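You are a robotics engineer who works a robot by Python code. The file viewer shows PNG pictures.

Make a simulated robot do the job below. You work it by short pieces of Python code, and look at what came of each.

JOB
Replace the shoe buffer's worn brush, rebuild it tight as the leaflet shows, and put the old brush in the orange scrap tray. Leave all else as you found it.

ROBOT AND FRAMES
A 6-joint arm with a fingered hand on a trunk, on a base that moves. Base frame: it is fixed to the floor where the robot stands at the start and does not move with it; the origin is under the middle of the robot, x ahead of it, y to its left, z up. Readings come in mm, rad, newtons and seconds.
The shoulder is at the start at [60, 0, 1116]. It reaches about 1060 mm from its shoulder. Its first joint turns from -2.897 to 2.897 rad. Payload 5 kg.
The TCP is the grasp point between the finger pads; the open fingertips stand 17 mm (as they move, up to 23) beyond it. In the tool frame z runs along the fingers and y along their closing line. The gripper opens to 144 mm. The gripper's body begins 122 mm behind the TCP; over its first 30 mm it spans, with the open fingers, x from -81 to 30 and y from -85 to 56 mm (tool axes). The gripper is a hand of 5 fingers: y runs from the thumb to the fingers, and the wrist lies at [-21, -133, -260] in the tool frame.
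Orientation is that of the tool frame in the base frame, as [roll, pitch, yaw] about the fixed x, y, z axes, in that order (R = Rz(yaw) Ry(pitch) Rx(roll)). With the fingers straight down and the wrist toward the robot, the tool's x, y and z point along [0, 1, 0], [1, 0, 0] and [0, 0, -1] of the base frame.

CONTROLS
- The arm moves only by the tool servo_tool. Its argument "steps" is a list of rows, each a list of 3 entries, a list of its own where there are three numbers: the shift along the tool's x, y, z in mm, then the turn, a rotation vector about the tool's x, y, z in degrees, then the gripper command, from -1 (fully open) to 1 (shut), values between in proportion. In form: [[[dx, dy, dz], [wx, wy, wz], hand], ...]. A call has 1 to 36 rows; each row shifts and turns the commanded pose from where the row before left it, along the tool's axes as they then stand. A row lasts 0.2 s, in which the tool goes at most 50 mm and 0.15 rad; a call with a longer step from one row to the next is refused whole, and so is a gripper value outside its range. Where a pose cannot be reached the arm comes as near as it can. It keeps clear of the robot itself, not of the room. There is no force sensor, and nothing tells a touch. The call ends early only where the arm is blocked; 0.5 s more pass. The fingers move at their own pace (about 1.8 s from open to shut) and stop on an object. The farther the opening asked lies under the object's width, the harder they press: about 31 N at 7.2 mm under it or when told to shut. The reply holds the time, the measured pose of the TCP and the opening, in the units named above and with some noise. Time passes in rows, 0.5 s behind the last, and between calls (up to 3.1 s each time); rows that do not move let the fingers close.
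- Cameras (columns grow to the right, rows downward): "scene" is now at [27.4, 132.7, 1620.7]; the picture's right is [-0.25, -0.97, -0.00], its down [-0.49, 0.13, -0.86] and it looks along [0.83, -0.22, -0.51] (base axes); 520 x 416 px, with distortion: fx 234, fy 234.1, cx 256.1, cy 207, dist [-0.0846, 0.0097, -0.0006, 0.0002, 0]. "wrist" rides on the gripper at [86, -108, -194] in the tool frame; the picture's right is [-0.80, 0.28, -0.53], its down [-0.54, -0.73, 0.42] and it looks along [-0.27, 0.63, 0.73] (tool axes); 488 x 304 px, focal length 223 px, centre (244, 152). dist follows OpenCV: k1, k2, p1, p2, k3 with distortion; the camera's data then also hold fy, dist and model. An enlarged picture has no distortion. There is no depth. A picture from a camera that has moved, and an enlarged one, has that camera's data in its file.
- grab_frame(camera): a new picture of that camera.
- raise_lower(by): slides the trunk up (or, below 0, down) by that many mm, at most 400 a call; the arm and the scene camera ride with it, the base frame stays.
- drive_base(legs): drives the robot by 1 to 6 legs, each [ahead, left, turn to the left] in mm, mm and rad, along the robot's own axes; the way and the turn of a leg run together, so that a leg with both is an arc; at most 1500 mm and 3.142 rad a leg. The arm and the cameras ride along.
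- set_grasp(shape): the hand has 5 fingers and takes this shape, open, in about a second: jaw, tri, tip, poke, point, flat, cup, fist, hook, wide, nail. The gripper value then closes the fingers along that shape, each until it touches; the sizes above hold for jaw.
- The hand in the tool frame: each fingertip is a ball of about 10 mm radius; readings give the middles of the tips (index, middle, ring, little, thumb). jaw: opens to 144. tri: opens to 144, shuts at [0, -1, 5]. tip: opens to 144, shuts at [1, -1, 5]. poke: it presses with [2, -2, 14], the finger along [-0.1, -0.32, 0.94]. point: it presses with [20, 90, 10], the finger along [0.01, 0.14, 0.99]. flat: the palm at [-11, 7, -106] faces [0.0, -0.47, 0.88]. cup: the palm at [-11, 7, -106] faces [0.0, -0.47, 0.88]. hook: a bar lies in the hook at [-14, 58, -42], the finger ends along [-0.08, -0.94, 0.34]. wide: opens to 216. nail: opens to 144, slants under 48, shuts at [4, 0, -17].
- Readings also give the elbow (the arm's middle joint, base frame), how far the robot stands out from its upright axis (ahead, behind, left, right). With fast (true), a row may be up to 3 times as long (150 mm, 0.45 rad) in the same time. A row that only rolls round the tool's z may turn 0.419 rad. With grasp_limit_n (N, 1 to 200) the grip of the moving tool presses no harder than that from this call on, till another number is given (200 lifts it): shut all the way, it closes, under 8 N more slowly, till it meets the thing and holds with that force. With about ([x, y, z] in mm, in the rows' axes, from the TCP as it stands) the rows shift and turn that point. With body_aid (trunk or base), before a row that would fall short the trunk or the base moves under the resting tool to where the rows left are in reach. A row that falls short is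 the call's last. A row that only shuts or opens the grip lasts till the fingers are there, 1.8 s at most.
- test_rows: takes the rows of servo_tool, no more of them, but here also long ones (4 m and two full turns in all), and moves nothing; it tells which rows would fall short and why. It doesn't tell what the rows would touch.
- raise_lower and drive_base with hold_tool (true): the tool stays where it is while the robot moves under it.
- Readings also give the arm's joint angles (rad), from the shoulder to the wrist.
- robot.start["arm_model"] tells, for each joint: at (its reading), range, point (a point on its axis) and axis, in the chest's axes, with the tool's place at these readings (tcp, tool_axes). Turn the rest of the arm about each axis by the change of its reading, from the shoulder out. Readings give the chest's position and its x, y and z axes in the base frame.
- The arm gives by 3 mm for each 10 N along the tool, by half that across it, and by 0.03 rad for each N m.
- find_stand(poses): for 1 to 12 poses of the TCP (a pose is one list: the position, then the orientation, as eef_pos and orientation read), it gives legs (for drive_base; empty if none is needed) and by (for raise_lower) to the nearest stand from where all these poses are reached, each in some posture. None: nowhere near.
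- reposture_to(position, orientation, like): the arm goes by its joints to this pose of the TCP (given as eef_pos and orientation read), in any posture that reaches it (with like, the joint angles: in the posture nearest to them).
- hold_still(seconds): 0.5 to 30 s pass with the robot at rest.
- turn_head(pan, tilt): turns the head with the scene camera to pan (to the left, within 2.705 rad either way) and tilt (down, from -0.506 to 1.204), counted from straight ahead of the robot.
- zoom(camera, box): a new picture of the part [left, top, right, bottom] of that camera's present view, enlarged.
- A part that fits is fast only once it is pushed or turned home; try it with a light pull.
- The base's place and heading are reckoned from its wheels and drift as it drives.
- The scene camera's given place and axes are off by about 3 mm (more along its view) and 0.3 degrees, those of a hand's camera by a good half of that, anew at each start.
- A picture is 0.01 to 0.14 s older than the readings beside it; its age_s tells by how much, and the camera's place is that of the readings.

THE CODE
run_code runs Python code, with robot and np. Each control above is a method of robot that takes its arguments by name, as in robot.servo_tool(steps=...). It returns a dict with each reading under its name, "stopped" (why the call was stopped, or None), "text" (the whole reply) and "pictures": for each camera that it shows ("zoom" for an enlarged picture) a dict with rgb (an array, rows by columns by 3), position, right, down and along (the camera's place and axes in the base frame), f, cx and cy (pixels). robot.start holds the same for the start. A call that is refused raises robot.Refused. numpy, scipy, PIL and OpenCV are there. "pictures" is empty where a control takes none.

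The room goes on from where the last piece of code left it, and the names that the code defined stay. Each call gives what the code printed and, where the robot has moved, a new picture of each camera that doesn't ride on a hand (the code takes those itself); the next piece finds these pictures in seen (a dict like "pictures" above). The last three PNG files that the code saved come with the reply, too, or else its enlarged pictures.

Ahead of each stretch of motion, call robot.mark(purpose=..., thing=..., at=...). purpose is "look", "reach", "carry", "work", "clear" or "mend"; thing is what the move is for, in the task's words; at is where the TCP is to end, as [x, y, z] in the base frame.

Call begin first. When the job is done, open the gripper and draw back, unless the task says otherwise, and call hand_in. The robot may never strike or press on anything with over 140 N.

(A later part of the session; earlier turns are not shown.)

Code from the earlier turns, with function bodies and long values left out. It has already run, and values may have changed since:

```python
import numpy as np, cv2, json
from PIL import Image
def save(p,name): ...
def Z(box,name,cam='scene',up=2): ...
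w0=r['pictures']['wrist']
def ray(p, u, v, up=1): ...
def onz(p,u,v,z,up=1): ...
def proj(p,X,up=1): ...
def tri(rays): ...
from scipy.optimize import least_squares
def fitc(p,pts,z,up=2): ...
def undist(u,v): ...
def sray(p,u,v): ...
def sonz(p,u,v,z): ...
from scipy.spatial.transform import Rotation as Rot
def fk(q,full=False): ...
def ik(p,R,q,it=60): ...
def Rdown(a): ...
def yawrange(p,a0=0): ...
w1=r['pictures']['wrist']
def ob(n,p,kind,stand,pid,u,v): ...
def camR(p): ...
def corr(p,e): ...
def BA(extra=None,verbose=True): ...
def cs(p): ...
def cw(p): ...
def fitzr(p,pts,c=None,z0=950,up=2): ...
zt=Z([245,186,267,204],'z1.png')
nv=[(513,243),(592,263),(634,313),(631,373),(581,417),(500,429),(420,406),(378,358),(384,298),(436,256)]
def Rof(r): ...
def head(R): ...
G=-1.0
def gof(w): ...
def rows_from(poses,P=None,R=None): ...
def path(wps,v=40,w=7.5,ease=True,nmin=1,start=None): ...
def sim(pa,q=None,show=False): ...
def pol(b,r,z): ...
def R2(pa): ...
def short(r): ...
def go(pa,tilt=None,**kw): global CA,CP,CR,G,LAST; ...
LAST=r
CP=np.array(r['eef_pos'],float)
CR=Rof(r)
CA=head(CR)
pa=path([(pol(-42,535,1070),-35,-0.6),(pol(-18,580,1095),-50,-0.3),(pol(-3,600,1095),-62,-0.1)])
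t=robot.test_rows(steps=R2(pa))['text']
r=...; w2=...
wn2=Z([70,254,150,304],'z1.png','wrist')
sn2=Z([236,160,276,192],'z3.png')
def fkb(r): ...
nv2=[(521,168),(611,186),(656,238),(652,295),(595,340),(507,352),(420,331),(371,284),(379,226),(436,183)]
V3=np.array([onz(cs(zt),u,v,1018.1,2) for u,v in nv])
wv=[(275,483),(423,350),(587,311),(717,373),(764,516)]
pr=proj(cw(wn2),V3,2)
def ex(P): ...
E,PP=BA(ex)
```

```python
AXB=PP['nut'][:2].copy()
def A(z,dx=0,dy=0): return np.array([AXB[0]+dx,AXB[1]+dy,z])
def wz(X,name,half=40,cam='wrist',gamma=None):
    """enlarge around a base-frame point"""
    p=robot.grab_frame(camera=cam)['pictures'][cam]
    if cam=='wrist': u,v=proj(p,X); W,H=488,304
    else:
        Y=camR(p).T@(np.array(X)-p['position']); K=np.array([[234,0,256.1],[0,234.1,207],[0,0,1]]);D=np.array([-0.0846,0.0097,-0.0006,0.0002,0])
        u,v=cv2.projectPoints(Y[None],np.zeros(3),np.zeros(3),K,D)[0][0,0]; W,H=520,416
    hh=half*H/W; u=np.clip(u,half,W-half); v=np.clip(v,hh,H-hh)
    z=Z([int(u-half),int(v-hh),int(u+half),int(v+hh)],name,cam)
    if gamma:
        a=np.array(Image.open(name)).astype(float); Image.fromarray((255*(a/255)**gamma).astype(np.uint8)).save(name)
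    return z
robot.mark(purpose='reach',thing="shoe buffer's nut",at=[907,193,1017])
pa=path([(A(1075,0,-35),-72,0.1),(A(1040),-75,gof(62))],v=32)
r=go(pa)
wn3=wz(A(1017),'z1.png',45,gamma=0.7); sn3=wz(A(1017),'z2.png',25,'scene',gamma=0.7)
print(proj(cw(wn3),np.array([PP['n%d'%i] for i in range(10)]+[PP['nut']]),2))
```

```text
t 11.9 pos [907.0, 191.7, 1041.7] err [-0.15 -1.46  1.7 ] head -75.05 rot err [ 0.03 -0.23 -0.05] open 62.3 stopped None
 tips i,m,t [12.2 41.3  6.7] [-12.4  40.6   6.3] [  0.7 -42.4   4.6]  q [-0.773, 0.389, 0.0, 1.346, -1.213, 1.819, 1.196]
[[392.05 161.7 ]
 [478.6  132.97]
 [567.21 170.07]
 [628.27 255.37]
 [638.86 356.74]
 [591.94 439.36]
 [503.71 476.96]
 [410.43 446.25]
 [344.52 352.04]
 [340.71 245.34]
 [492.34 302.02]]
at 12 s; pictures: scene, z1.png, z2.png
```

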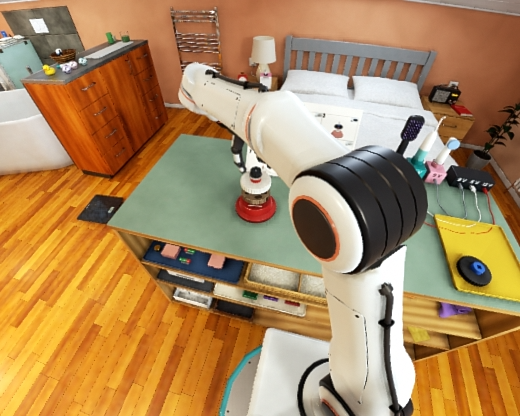

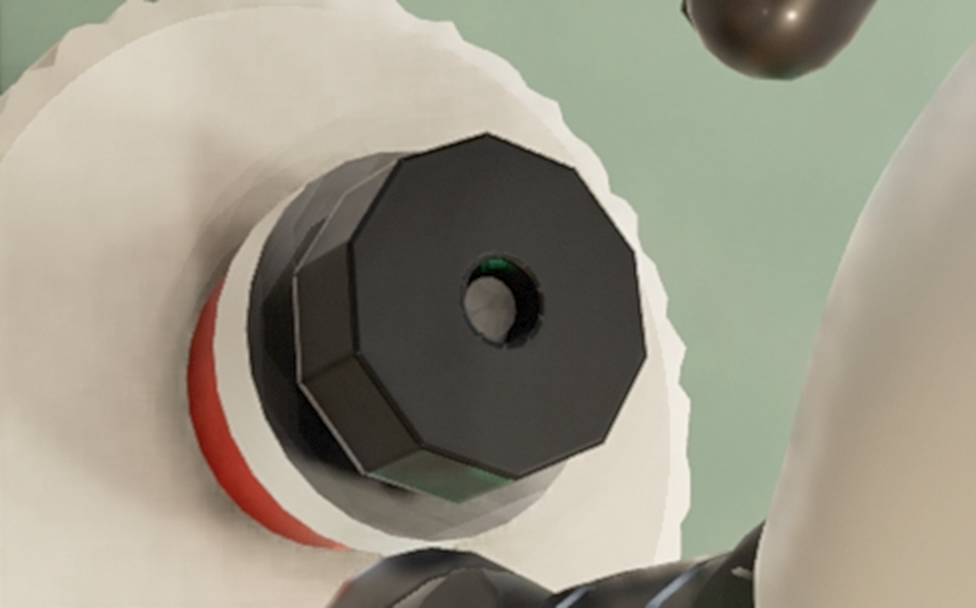

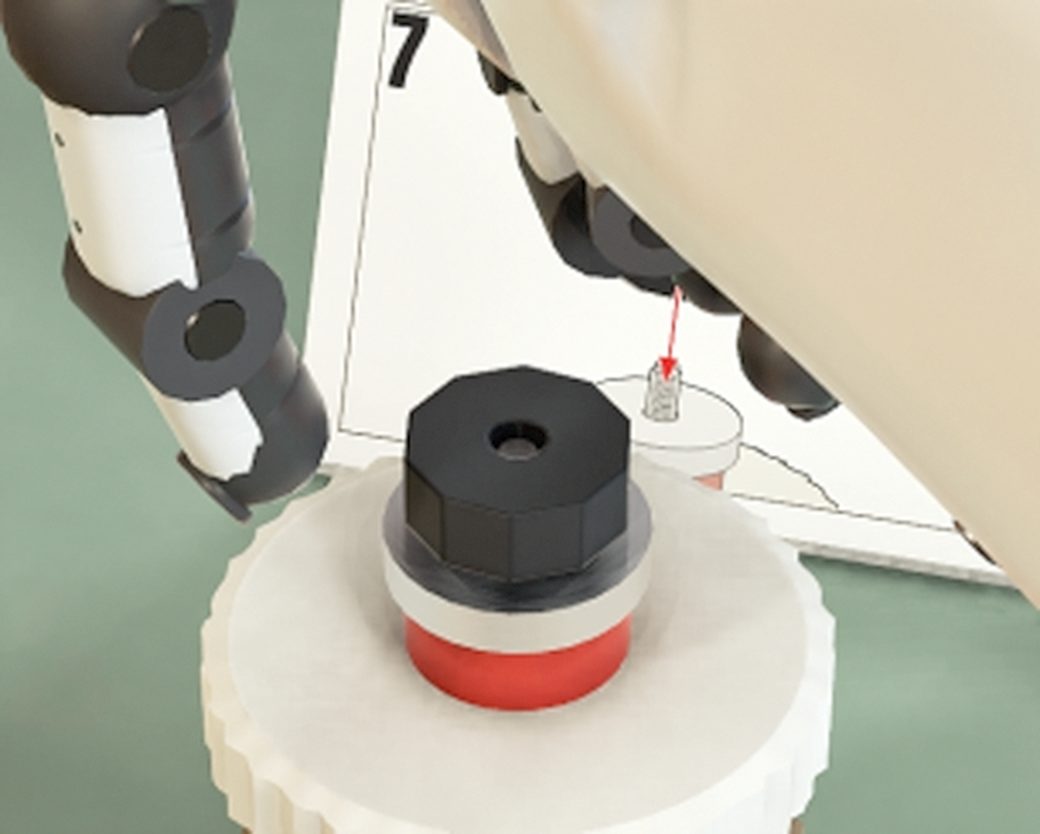

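```python
wv3=[(400,159),(487,133),(574,168),(635,253),(647,356),(603,440),(516,477),(423,445),(358,352),(352,243)]
for i in range(10): ob('n%d'%i,wn3,'w',1,'w3',*wv3[i])
ob('nut',wn3,'w',1,'w3',503,301)
E,PP=BA(ex)
print(r['text']); print(fkb(r))
print({k:v for k,v in wn3.items() if k!='rgb'})
R=Rof(r); print('cam in tool',R.T@(wn3['position']-np.array(r['eef_pos'])), R.T@camR(wn3))
r_=robot.grab_frame(camera='wrist'); print(r_.keys())
```

```text
cost 43.437574175019776 scene [ 0.99  0.75 -1.7 ] [ 0.21  0.05 -0.07] wrist [-0.42  0.37 -0.32] [-0.01  0.23 -0.03] odo [1.11 0.25] 0.14036402248654453
bl [ 780.19 -192.23  848.38] [1.32 1.59 2.61]
br [ 736.29 -271.24  848.39] [1.28 1.71 2.61]
h0 [ 538.51 -446.89  878.59] [1.39 2.36 2.99]
h1 [ 533.71 -458.71  878.76] [1.39 2.41 2.99]
h2 [ 521.9  -453.92  878.63] [1.39 2.39 2.99]
h3 [ 526.75 -442.08  878.41] [1.38 2.34 2.98]
n0 [ 923.87  189.   1018.72] [1.19 1.3  2.03]
n1 [ 918.48  179.23 1018.76] [1.19 1.29 2.03]
n2 [ 908.36  174.65 1018.65] [1.19 1.28 2.03]
n3 [ 897.37  176.96 1018.7 ] [1.19 1.28 2.03]
n4 [ 890.02  185.07 1018.74] [1.2  1.3  2.03]
n5 [ 889.18  195.96 1018.81] [1.21 1.31 2.03]
n6 [ 894.72  205.8  1018.8 ] [1.21 1.32 2.03]
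n7 [ 904.41  210.3  1018.79] [1.21 1.33 2.03]
n8 [ 915.29  207.98 1018.81] [1.21 1.33 2.03]
n9 [ 922.53  199.92 1018.79] [1.2  1.32 2.03]
nut [ 906.29  192.49 1018.67] [1.2  1.31 2.03]
tl [ 780.87 -192.51  869.71] [1.29 1.57 2.54]
tr [ 737.08 -271.43  869.68] [1.25 1.69 2.55]
clock: 11.9
eef_pos: [907.0, 191.7, 1041.7]
orientation: [3.141, -0.004, 0.261]
opening: 62.3
shape: tri
fingertips: [[12.2, 41.3, 6.7], [-12.4, 40.6, 6.3], [-35.7, -9.3, -78.8], [-51.7, -12.2, -87.3], [0.7, -42.4, 4.6]]
joint angles: [-0.773, 0.389, 0.0, 1.346, -1.213, 1.819, 1.196]
elbow: [466.5, 162.9, 1330.9]
joints allow a turn about the tool's z of: [0.698, -3.316]
trunk travel left (down, up): [-425.0, 165.0]
robot x, y, heading: [255.1, 118.0, -0.394]
stands out: [643.0, 319.0, 485.0, 319.0]
chest position: [254.7, 122.2, 1018.0]
chest axes: [[0.9233, -0.3841, -0.0008], [0.3841, 0.9233, -0.0014], [0.0013, 0.001, 1.0]]
head pan, tilt: [0.248, 0.852]
[ 906.85  191.84 1041.27]
{'position': array([ 961.9,  318.8, 1234.7]), 'right': array([-0.7 , -0.48,  0.53]), 'down': array([-0.71,  0.56, -0.43]), 'along': array([-0.09, -0.67, -0.73]), 'f': 1207.3, 'cx': 325.3, 'cy': -140.8, 'age_s': 0.035}
cam in tool [  86.61 -108.51 -192.72] [[-0.8  -0.54 -0.27]
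 [ 0.28 -0.73  0.63]
 [-0.53  0.42  0.73]]
dict_keys(['stopped', 'text', 'taken', 'pictures'])
at 12 s; pictures: none, as the robot has not moved
```

```python
MT=np.array([86.1,-108.5,-193.7]); MR=Rof(r).T@camR(wn3)
U,_,Vt=np.linalg.svd(sum([Rof(robot.start).T@camR(w0), Rot.from_euler('xyz',[-3.141,0,1.178]).as_matrix().T@camR(w1),Rot.from_euler('xyz',[3.138,-0.001,0.486]).as_matrix().T@camR(w2),MR])); MR=U@Vt
def tool(p=None):
    p=p or robot.grab_frame(camera='wrist')['pictures']['wrist']
    U,_,Vt=np.linalg.svd(camR(p)); R=U@Vt@MR.T; return np.array(p['position'])-R@MT,R
def tl():
    P,R=tool(); print(' cam-derived tcp',P,'err',P-CP,'head %.2f'%head(R),'rot err',Rot.from_matrix(R@CR.T).as_rotvec(degrees=True)); return P,R
tl()
AXB=np.array([906.5,192.7])
robot.mark(purpose='reach',thing="shoe buffer's nut",at=[906.5,193,1017])
r=go(path([(A(1016.5,-0.3,1.2),-75,gof(56))],v=10)); tl()
wn4=wz(A(1017),'z1.png',45,gamma=0.7); sn4=wz(A(1017),'z2.png',25,'scene',gamma=0.7)
```

```text
cam-derived tcp [ 907.58  191.93 1040.64] err [ 0.43 -1.24  0.64] head -75.00 rot err [ 0.06 -0.23 -0.  ]
t 13.0 pos [905.9, 193.5, 1017.3] err [-0.3 -0.4  0.8] head -74.99 rot err [ 0.08 -0.16  0.01] open 55.9 stopped None
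 tips i,m,t [12.2 36.4  4.9] [-11.7  38.    6. ] [ -0.4 -37.6   3.6]  q [-0.778, 0.396, 0.0, 1.395, -1.19, 1.765, 1.257]
 cam-derived tcp [ 907.55  193.65 1018.29] err [ 1.35 -0.25  1.79] head -74.86 rot err [-0.01 -0.03  0.14]
at 13 s; pictures: scene, z1.png, z2.png
```

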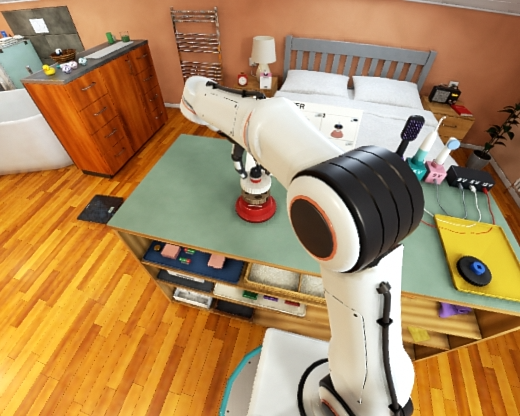

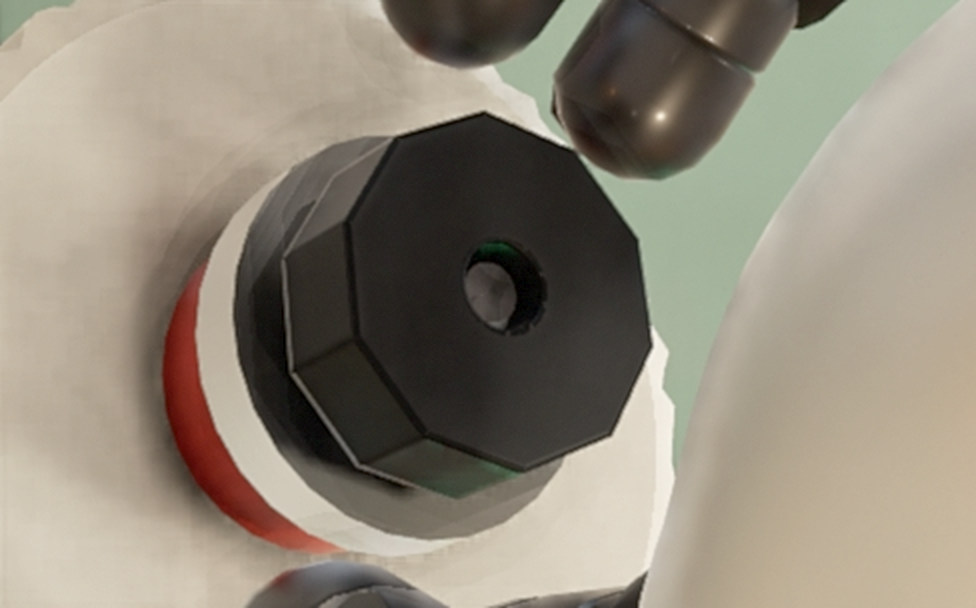

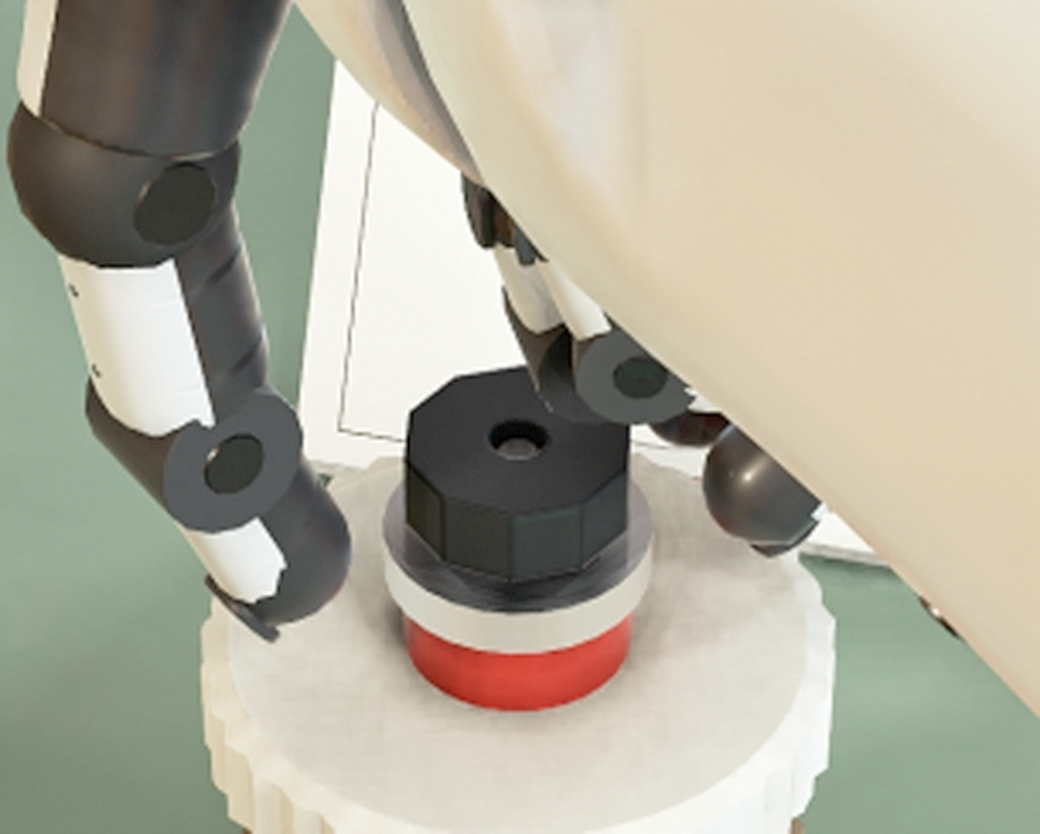

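```python
def intool(p):
    """picture whose camera data are in the tool frame (free of pose noise)"""
    q=dict(p); q['position']=MT+MR@E[6:9]; R=MR@Rot.from_rotvec(E[9:12]).as_matrix(); q['right'],q['down'],q['along']=R.T; return q
def circ_tool(p,pts,R,z0=0):
    q=intool(p); f=lambda x:np.linalg.norm(np.array([onz(q,u,v,x[2],2)[:2] for u,v in pts])-x[:2],axis=1)-R
    s=least_squares(f,[0,0,z0]); return s.x,np.abs(s.fun).max()
RN=np.mean([np.linalg.norm((PP['n%d'%i]-PP['nut'])[:2]) for i in range(10)]);print(RN)
wv4=[(393,137),(484,111),(576,149),(638,240),(653,346),(610,435),(523,470),(425,434),(357,335),(347,224)]
print(circ_tool(wn4,wv4,RN),circ_tool(wn3,wv3,RN))
def overlay(name,p,Xs,rad=None,out=None):
    im=cv2.imread(name)
    for X in Xs:
        u,v=proj(p,X,2); d=(np.array(X)-p['position'])@np.array(p['along'])
        cv2.drawMarker(im,(int(round(u)),int(round(v))),(0,255,255),cv2.MARKER_CROSS,12,1)
        if rad:
            n=np.array(X)-p['position']; n/=np.linalg.norm(n); a=np.cross(n,[0,0,1.]);a/=np.linalg.norm(a);b=np.cross(n,a)
            t=np.linspace(0,6.2832,60); Q=proj(p,np.array(X)+rad*(np.outer(np.cos(t),a)+np.outer(np.sin(t),b)),2)
            cv2.polylines(im,[np.round(Q).astype(np.int32)],True,(0,255,0),1)
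    cv2.imwrite(out or name,im)
ft=np.array(r['fingertips'])[[0,1,4]]
overlay('z1.png',intool(wn4),ft,10)
P=np.array([906.7,193.6,1017.8])
overlay('z2.png',cs(sn4),[P+CR@f for f in ft],10)
```

```text
17.846024181363042
(array([ 0.07,  0.93, -3.03]), np.float64(0.16132619069406573)) (array([-1.56, -0.48, 22.36]), np.float64(0.14266668200750132))
at 13 s; pictures: z1.png, z2.png
```

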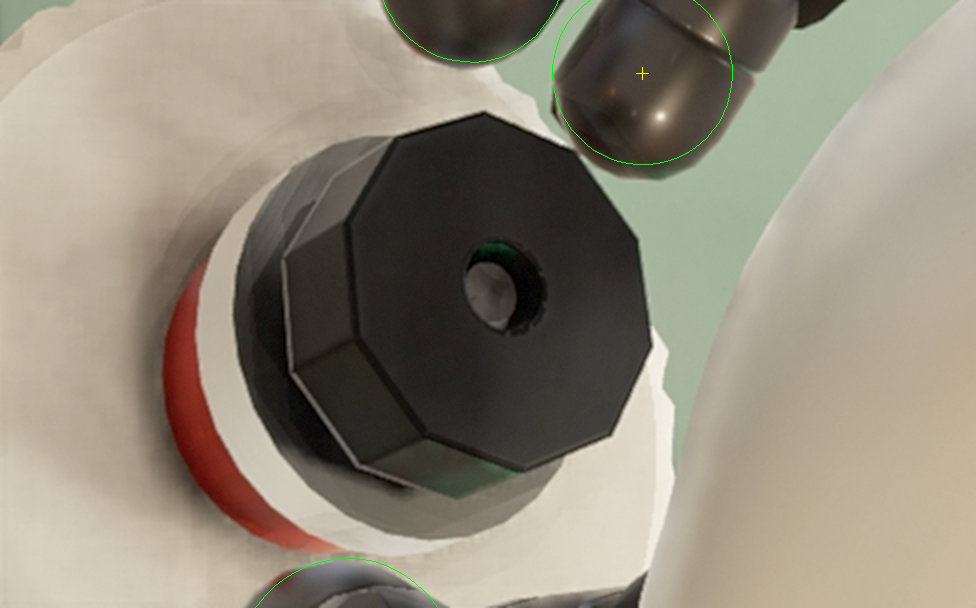

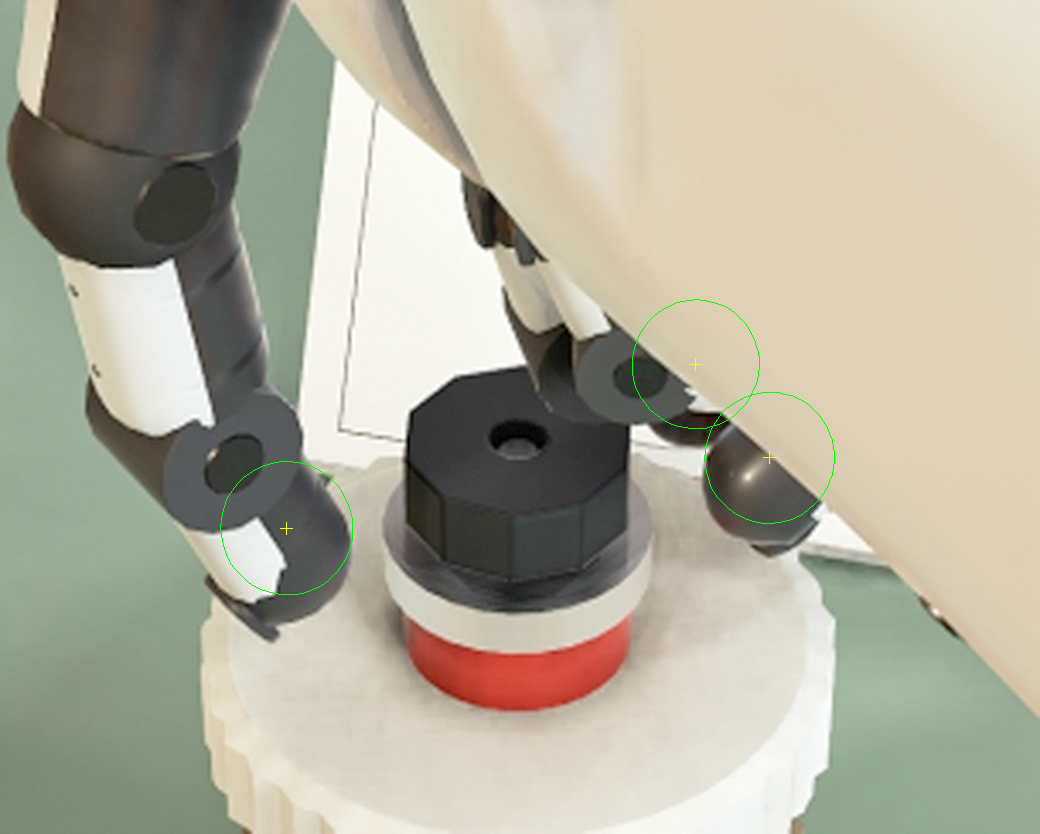

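```python
robot.mark(purpose='work',thing="shoe buffer's nut",at=[906.5,193,1017])
r=go([(CP,CA,gof(20))]); tl()
wn5=wz(A(1017),'z1.png',45,gamma=0.7); sn5=wz(A(1017),'z2.png',25,'scene',gamma=0.7)
ft=np.array(r['fingertips'])[[0,1,4]]
overlay('z1.png',intool(wn5),ft,10)
```

```text
t 14.5 pos [907.4, 192.9, 1017.7] err [ 1.2 -1.   1.2] head -74.82 rot err [-0.49 -0.07  0.18] open 26.9 stopped None
 tips i,m,t [12.1 23.1  5.6] [-13.2  23.9   6.3] [ -0.4 -23.    3.5]  q [-0.78, 0.4, 0.0, 1.391, -1.197, 1.768, 1.255]
 cam-derived tcp [ 907.44  193.2  1017.16] err [ 1.24 -0.7   0.66] head -74.88 rot err [-0.35 -0.13  0.12]
at 14 s; pictures: scene, z2.png, z1.png
```

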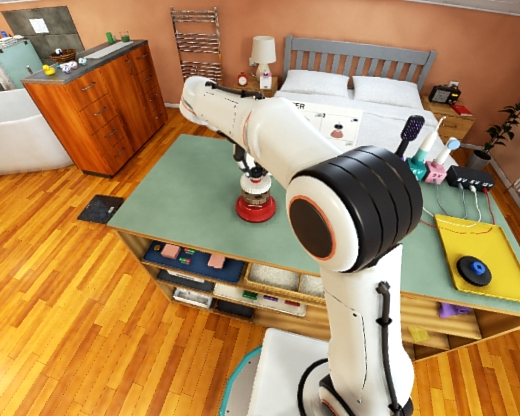

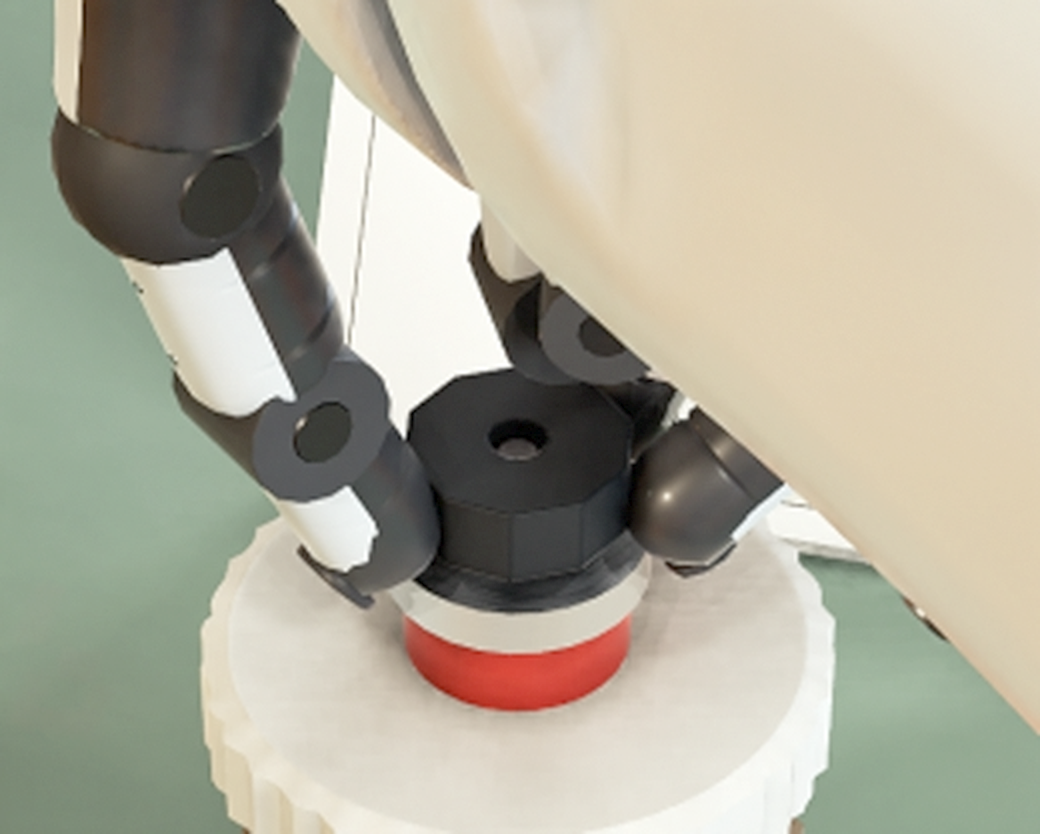

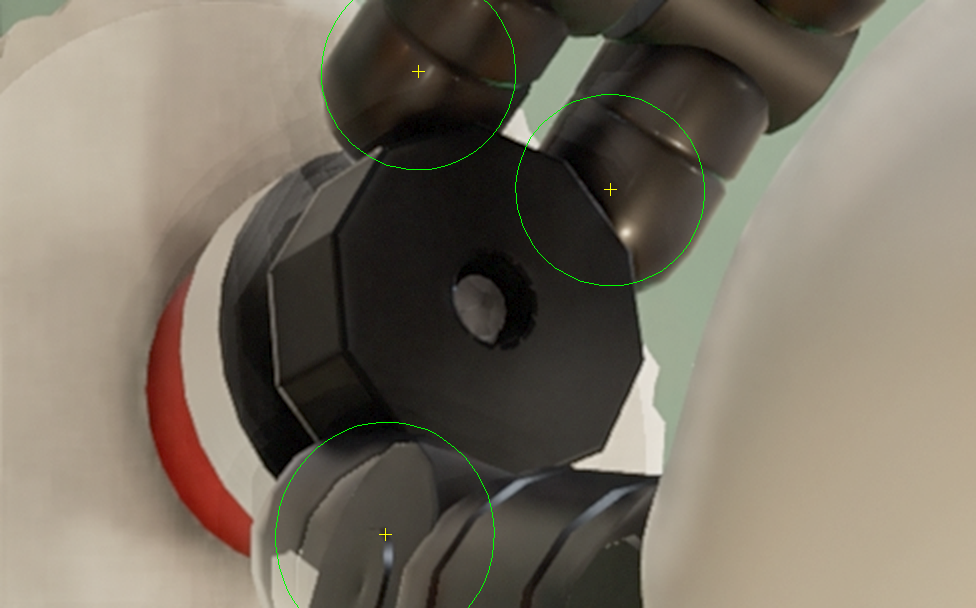

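```python
AXC=np.array([906.4,193.1]); OFF=np.array([0,0.8,0])
def Pg(a,z,c=None,off=None): 
    c=AXC if c is None else c; off=OFF if off is None else off
    return np.array([c[0],c[1],z])-Rdown(a)@off
def turn(a1,z1,g=None,w=7.5,z0=None,c=None,off=None):
    g=G if g is None else g; z0=CP[2] if z0 is None else z0
    n=max(2,int(np.ceil(abs(a1-CA)/w))+2); k=np.minimum(np.arange(1,n+1),np.arange(n,0,-1)); wt=np.minimum(1,k/2.5); u=np.cumsum(wt)/wt.sum()
    return [(Pg(CA+(a1-CA)*s,z0+(z1-z0)*s,c,off),CA+(a1-CA)*s,g) for s in u]
r=go(turn(-30,1016.8)); tl()
wn6=wz(A(1017),'z1.png',60,gamma=0.7); sn6=Z([225,160,287,226],'z2.png')
```

```text
t 16.5 pos [905.7, 193.0, 1016.4] err [-0.01 -0.5  -0.4 ] head -30.18 rot err [-0.36 -0.16 -0.18] open 25.4 stopped None
 tips i,m,t [12.7 21.8  5.6] [-13.2  23.1   6.2] [  0.4 -22.7   4.2]  q [-0.693, 0.136, 0.0, 1.74, -0.894, 1.04, 0.85]
 cam-derived tcp [ 906.39  192.34 1018.73] err [ 0.69 -1.16  1.93] head -30.30 rot err [-0.53 -0.26 -0.3 ]
at 16 s; pictures: scene, z1.png, z2.png
```

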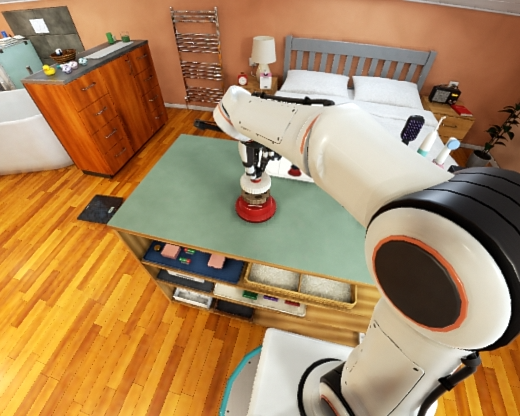

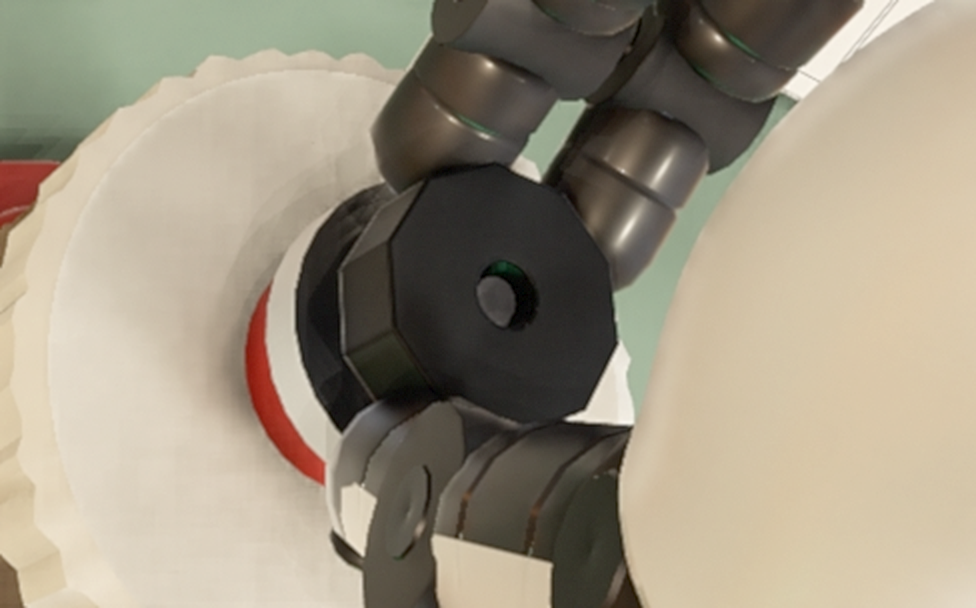

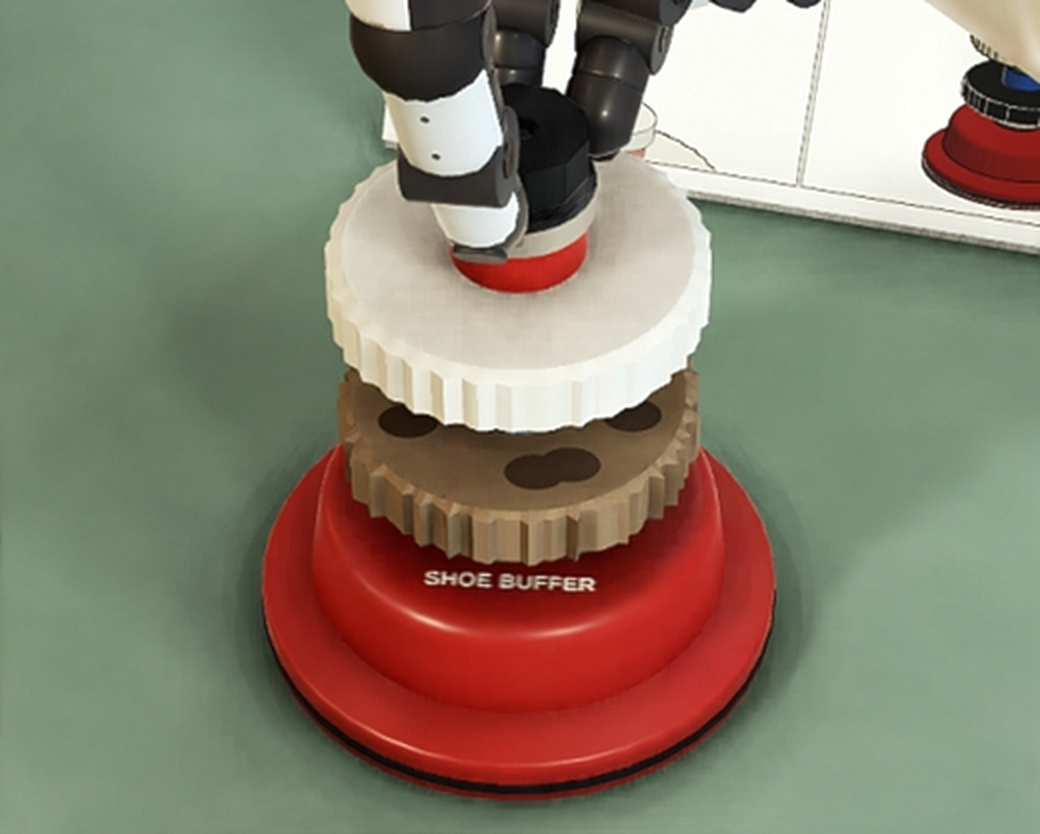

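```python
r=go(turn(105,1018.0)); tl()
wn7=wz(A(1017),'z1.png',45,gamma=0.7); sn7=Z([236,160,276,192],'z2.png')
print(r['text'])
```

```text
t 21.0 pos [907.7, 191.5, 1016.7] err [ 1.09 -0.83 -1.3 ] head 105.16 rot err [ 0.13 -0.14  0.16] open 25.8 stopped None
 tips i,m,t [13.  21.3  4.3] [-12.9  22.6   5.5] [  0.3 -23.5   3.4]  q [-0.347, 0.627, 0.0, 1.044, -0.079, 2.058, -2.576]
 cam-derived tcp [ 907.47  191.09 1019.49] err [ 0.86 -1.24  1.49] head 105.12 rot err [ 0.08 -0.11  0.12]
clock: 21.0
eef_pos: [907.7, 191.5, 1016.7]
orientation: [3.14, 0.003, -2.877]
opening: 25.8
shape: tri
fingertips: [[13.0, 21.3, 4.3], [-12.9, 22.6, 5.5], [-35.8, -6.6, -93.3], [-53.0, -8.8, -99.4], [0.3, -23.5, 3.4]]
joint angles: [-0.347, 0.627, 0.0, 1.044, -0.079, 2.058, -2.576]
elbow: [547.5, 85.0, 1279.5]
joints allow a turn about the tool's z of: [3.84, -0.175]
trunk travel left (down, up): [-425.0, 165.0]
robot x, y, heading: [255.1, 118.0, -0.394]
stands out: [739.0, 319.0, 396.0, 319.0]
chest position: [255.9, 120.4, 1017.2]
chest axes: [[0.9232, -0.3843, -0.0017], [0.3843, 0.9232, -0.0011], [0.002, 0.0004, 1.0]]
head pan, tilt: [0.248, 0.852]
at 21 s; pictures: scene, z1.png, z2.png
```

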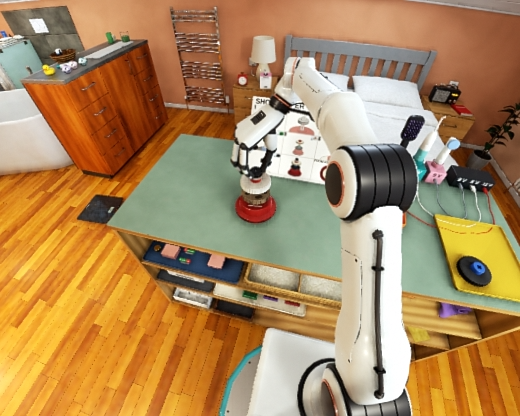

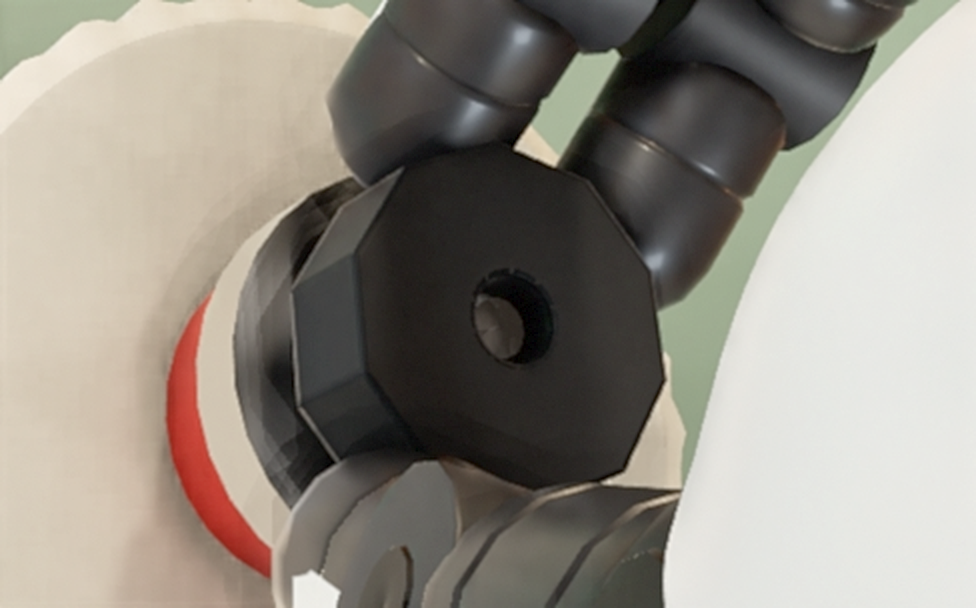

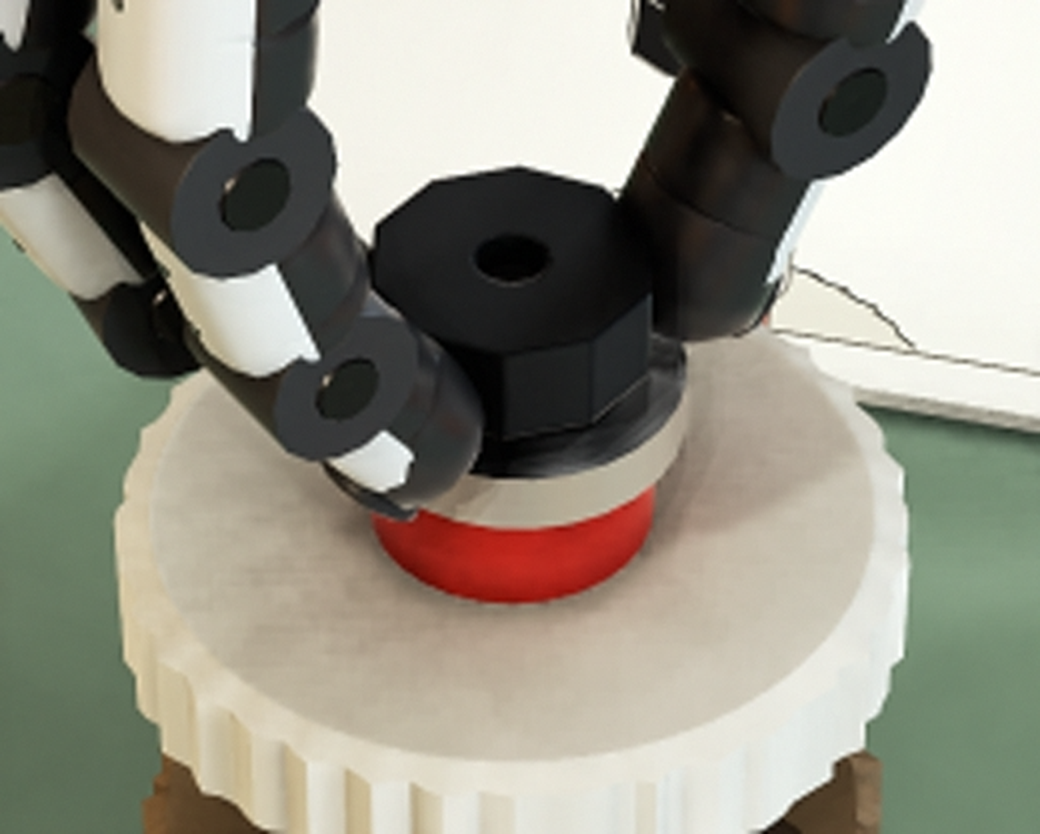

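```python
def ease(n):
    k=np.minimum(np.arange(1,n+1),np.arange(n,0,-1)); wt=np.minimum(1,k/2.5); return np.cumsum(wt)/wt.sum()
def back(a1,z1,wopen=56,w=16):
    """let go, roll back, ready to close"""
    P=CP.copy(); g=gof(wopen); a0=CA; n=int(np.ceil(abs(a1-a0)/w))+3
    sg=np.sign(a1-a0)
    pa=[(P,a0,g)]+[(P,a0+(a1-sg*3-a0)*s,g) for s in ease(n)]
    pa+=[(Pg(a1,z1),a1,g)]
    return pa
AXC=np.array([906.5,192.8])
pa=back(-109,1017.0); print(len(pa)); t=robot.test_rows(steps=R2(pa))['text']; print(t); print(sim(pa))
if t.startswith('every'):
    robot.mark(purpose='work',thing="shoe buffer's nut",at=[906.5,193,1019])
    r=go(pa+[(pa[-1][0],pa[-1][1],gof(20))]); tl()
    wn8=wz(A(1017),'z1.png',45,gamma=0.7)
    r=go(turn(107,1019.5,w=8)); tl()
    wn9=wz(A(1017),'z2.png',45,gamma=0.7); sn9=Z([236,160,276,192],'z3.png')
```

```text
19
every row is in reach
fingertips at the last pose, as now bent (base frame): [[912.0, 169.0, 1012.0], [887.0, 176.0, 1012.0], [875.0, 211.0, 1110.0], [860.0, 218.0, 1117.0], [915.0, 216.0, 1013.0]]
(array([-0.75,  0.66,  0.  ,  1.  , -1.44,  2.42,  1.27]), np.float64(0.5004690185894412))
t 27.9 pos [907.6, 191.8, 1016.2] err [ 0.84 -1.76 -0.8 ] head -109.08 rot err [-0.25 -0.1  -0.08] open 24.4 stopped None
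 tips i,m,t [12.2 20.6  5.6] [-12.4  21.5   5. ] [  1.4 -25.2   4.4]  q [-0.745, 0.661, 0.0, 0.993, -1.442, 2.421, 1.269]
 cam-derived tcp [ 907.35  191.85 1018.08] err [ 0.59 -1.7   1.08] head -109.10 rot err [-0.35  0.06 -0.1 ]
t 34.1 pos [906.7, 191.1, 1018.9] err [-0.03 -0.93 -0.6 ] head 106.82 rot err [-0.02 -0.06 -0.18] open 25.3 stopped None
 tips i,m,t [12.  20.8  5.4] [-12.3  22.9   5.4] [  0.1 -25.4   3.9]  q [-0.351, 0.639, 0.0, 1.025, -0.103, 2.093, -2.611]
 cam-derived tcp [ 907.51  192.03 1020.18] err [ 0.77 -0.    0.68] head 106.77 rot err [ 0.06 -0.05 -0.23]
at 34 s; pictures: scene, z1.png, z2.png, z3.png
```

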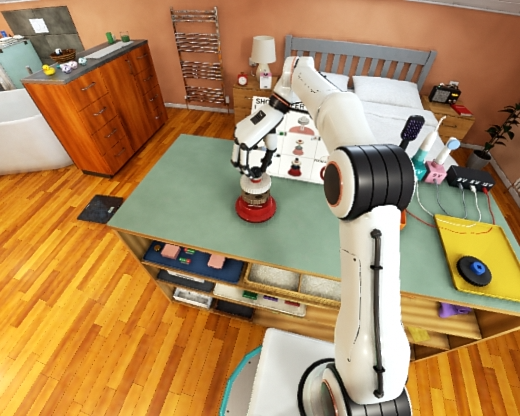

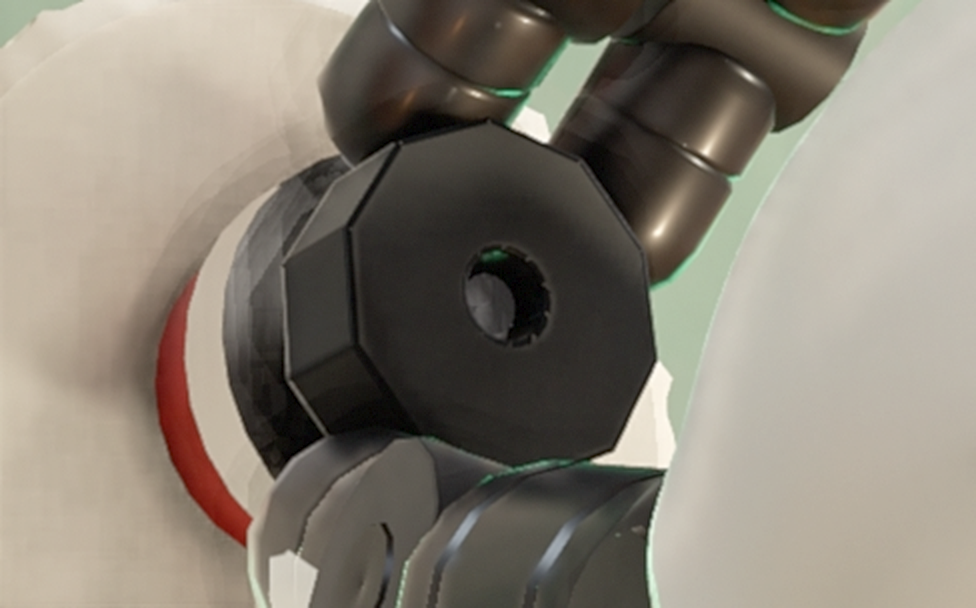

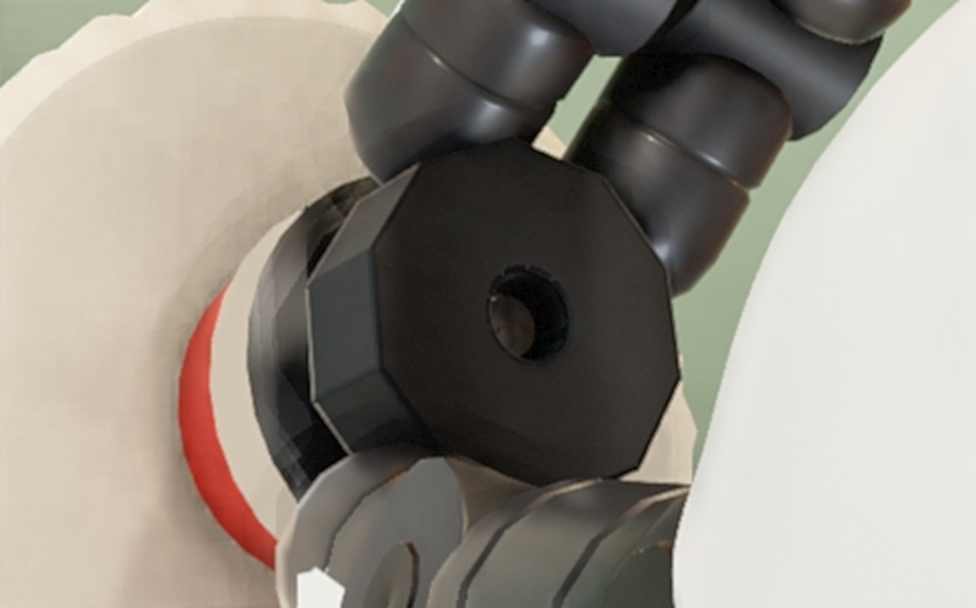

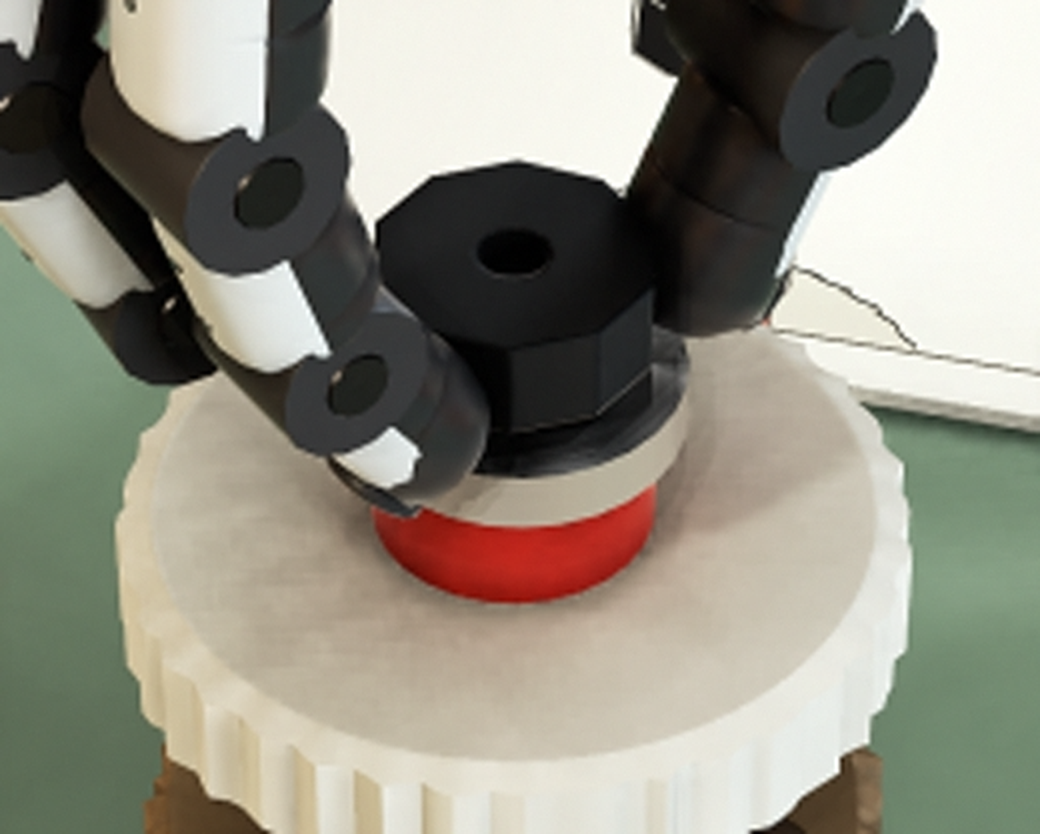

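```python
TOT=396
def stroke_up(z0,z1):
    global TOT
    robot.mark(purpose='work',thing="shoe buffer's nut",at=[906.5,193,z1])
    pa=back(-109,z0); r=go(pa+[(pa[-1][0],pa[-1][1],gof(20))])
    if r['stopped']: return r
    r=go(turn(107,z1,w=8)); TOT+=216; tl(); return r
r=stroke_up(1018.0,1021.3)
wn10=wz(A(1019),'z2.png',45,gamma=0.7); sn10=Z([236,160,276,192],'z3.png')
```

```text
t 40.9 pos [907.0, 193.2, 1016.6] err [ 0.24 -0.36 -1.4 ] head -109.02 rot err [-0.01  0.07 -0.02] open 28.1 stopped None
 tips i,m,t [12.3 22.6  5.2] [-13.1  23.1   4.8] [  0.5 -23.6   4.6]  q [-0.747, 0.66, 0.0, 0.995, -1.438, 2.421, 1.267]
t 47.1 pos [909.3, 192.1, 1020.8] err [ 2.57  0.07 -0.5 ] head 106.77 rot err [ 0.33 -0.56 -0.23] open 26.4 stopped None
 tips i,m,t [12.3 22.6  5.2] [-13.3  21.1   4.8] [  0.5 -23.6   4.6]  q [-0.347, 0.639, 0.0, 1.023, -0.094, 2.087, -2.615]
 cam-derived tcp [ 909.19  191.34 1020.55] err [ 2.45 -0.69 -0.75] head 106.82 rot err [ 0.47 -0.43 -0.18]
at 47 s; pictures: scene, z2.png, z3.png
```

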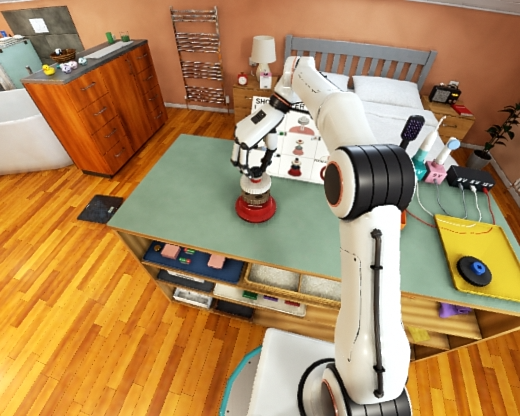

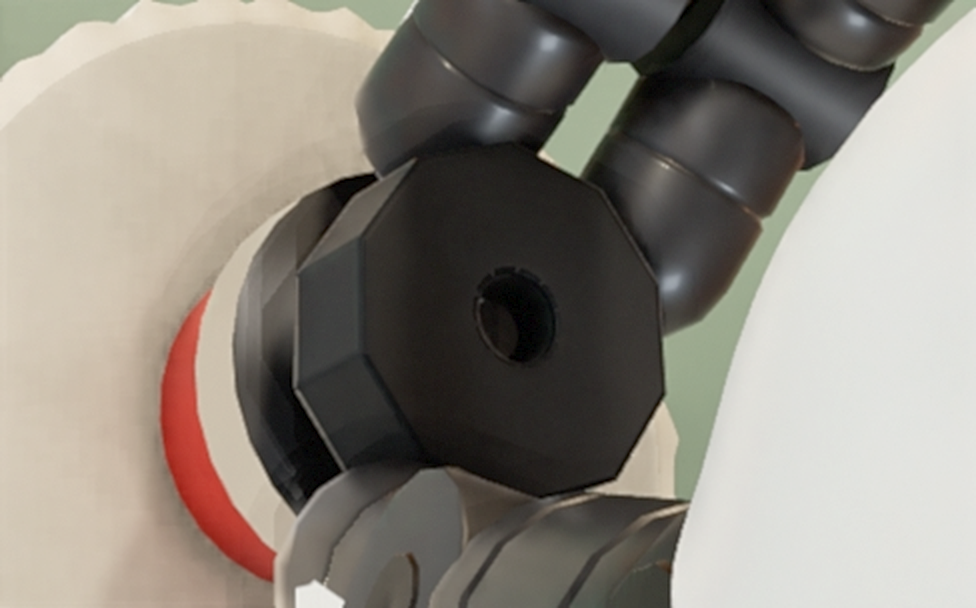

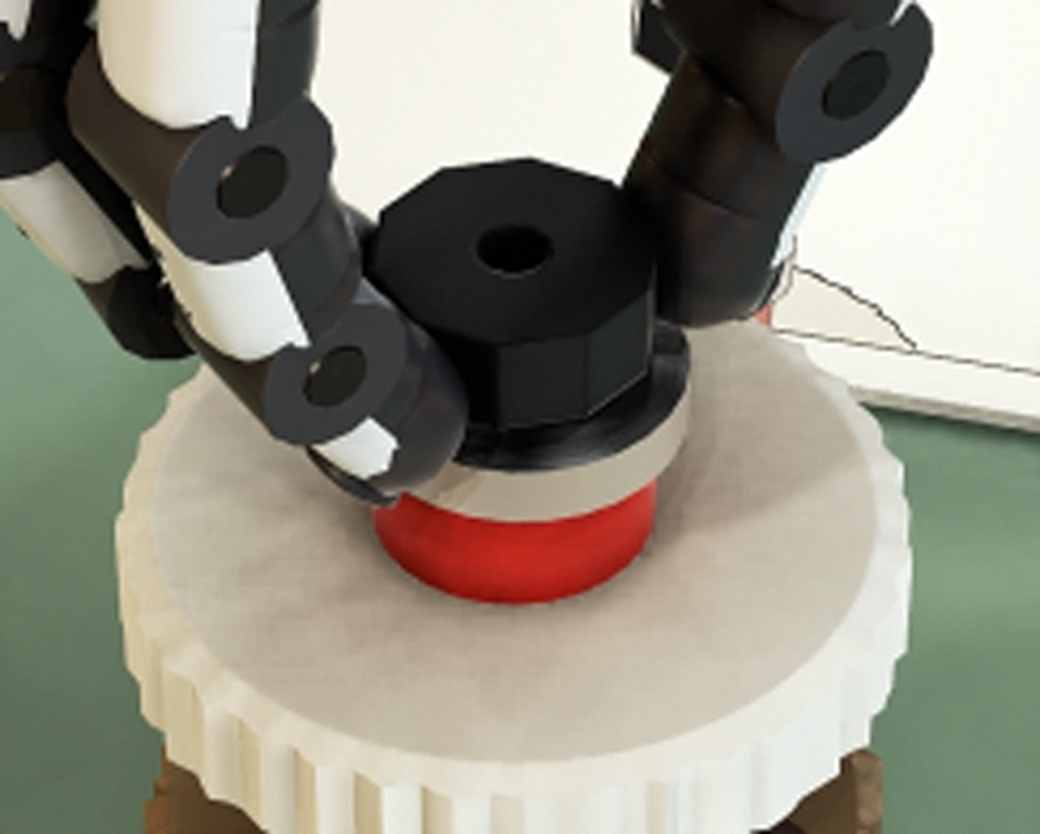

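```python
AXC=np.array([906.8,192.6])
r=stroke_up(1020.3,1023.0)
wn11=wz(A(1019),'z2.png',45,gamma=0.7); sn11=Z([236,160,276,192],'z3.png')
```

```text
t 53.8 pos [906.8, 193.5, 1019.0] err [-0.26  0.14 -1.3 ] head -108.91 rot err [-0.3   0.29  0.09] open 26.7 stopped None
 tips i,m,t [12.9 23.4  5.6] [-12.4  22.    4.6] [ -0.7 -23.3   3.1]  q [-0.749, 0.661, 0.0, 0.986, -1.454, 2.435, 1.251]
t 60.1 pos [907.0, 190.6, 1021.9] err [-0.03 -1.23 -1.1 ] head 106.82 rot err [ 0.35 -0.43 -0.18] open 25.6 stopped None
 tips i,m,t [12.9 23.4  5.6] [-13.3  20.7   4.4] [ -0.6 -24.8   3.6]  q [-0.349, 0.641, 0.0, 1.014, -0.101, 2.1, -2.618]
 cam-derived tcp [ 910.86  192.55 1022.67] err [ 3.82  0.71 -0.33] head 106.96 rot err [ 0.4  -0.4  -0.04]
at 60 s; pictures: scene, z2.png, z3.png
```

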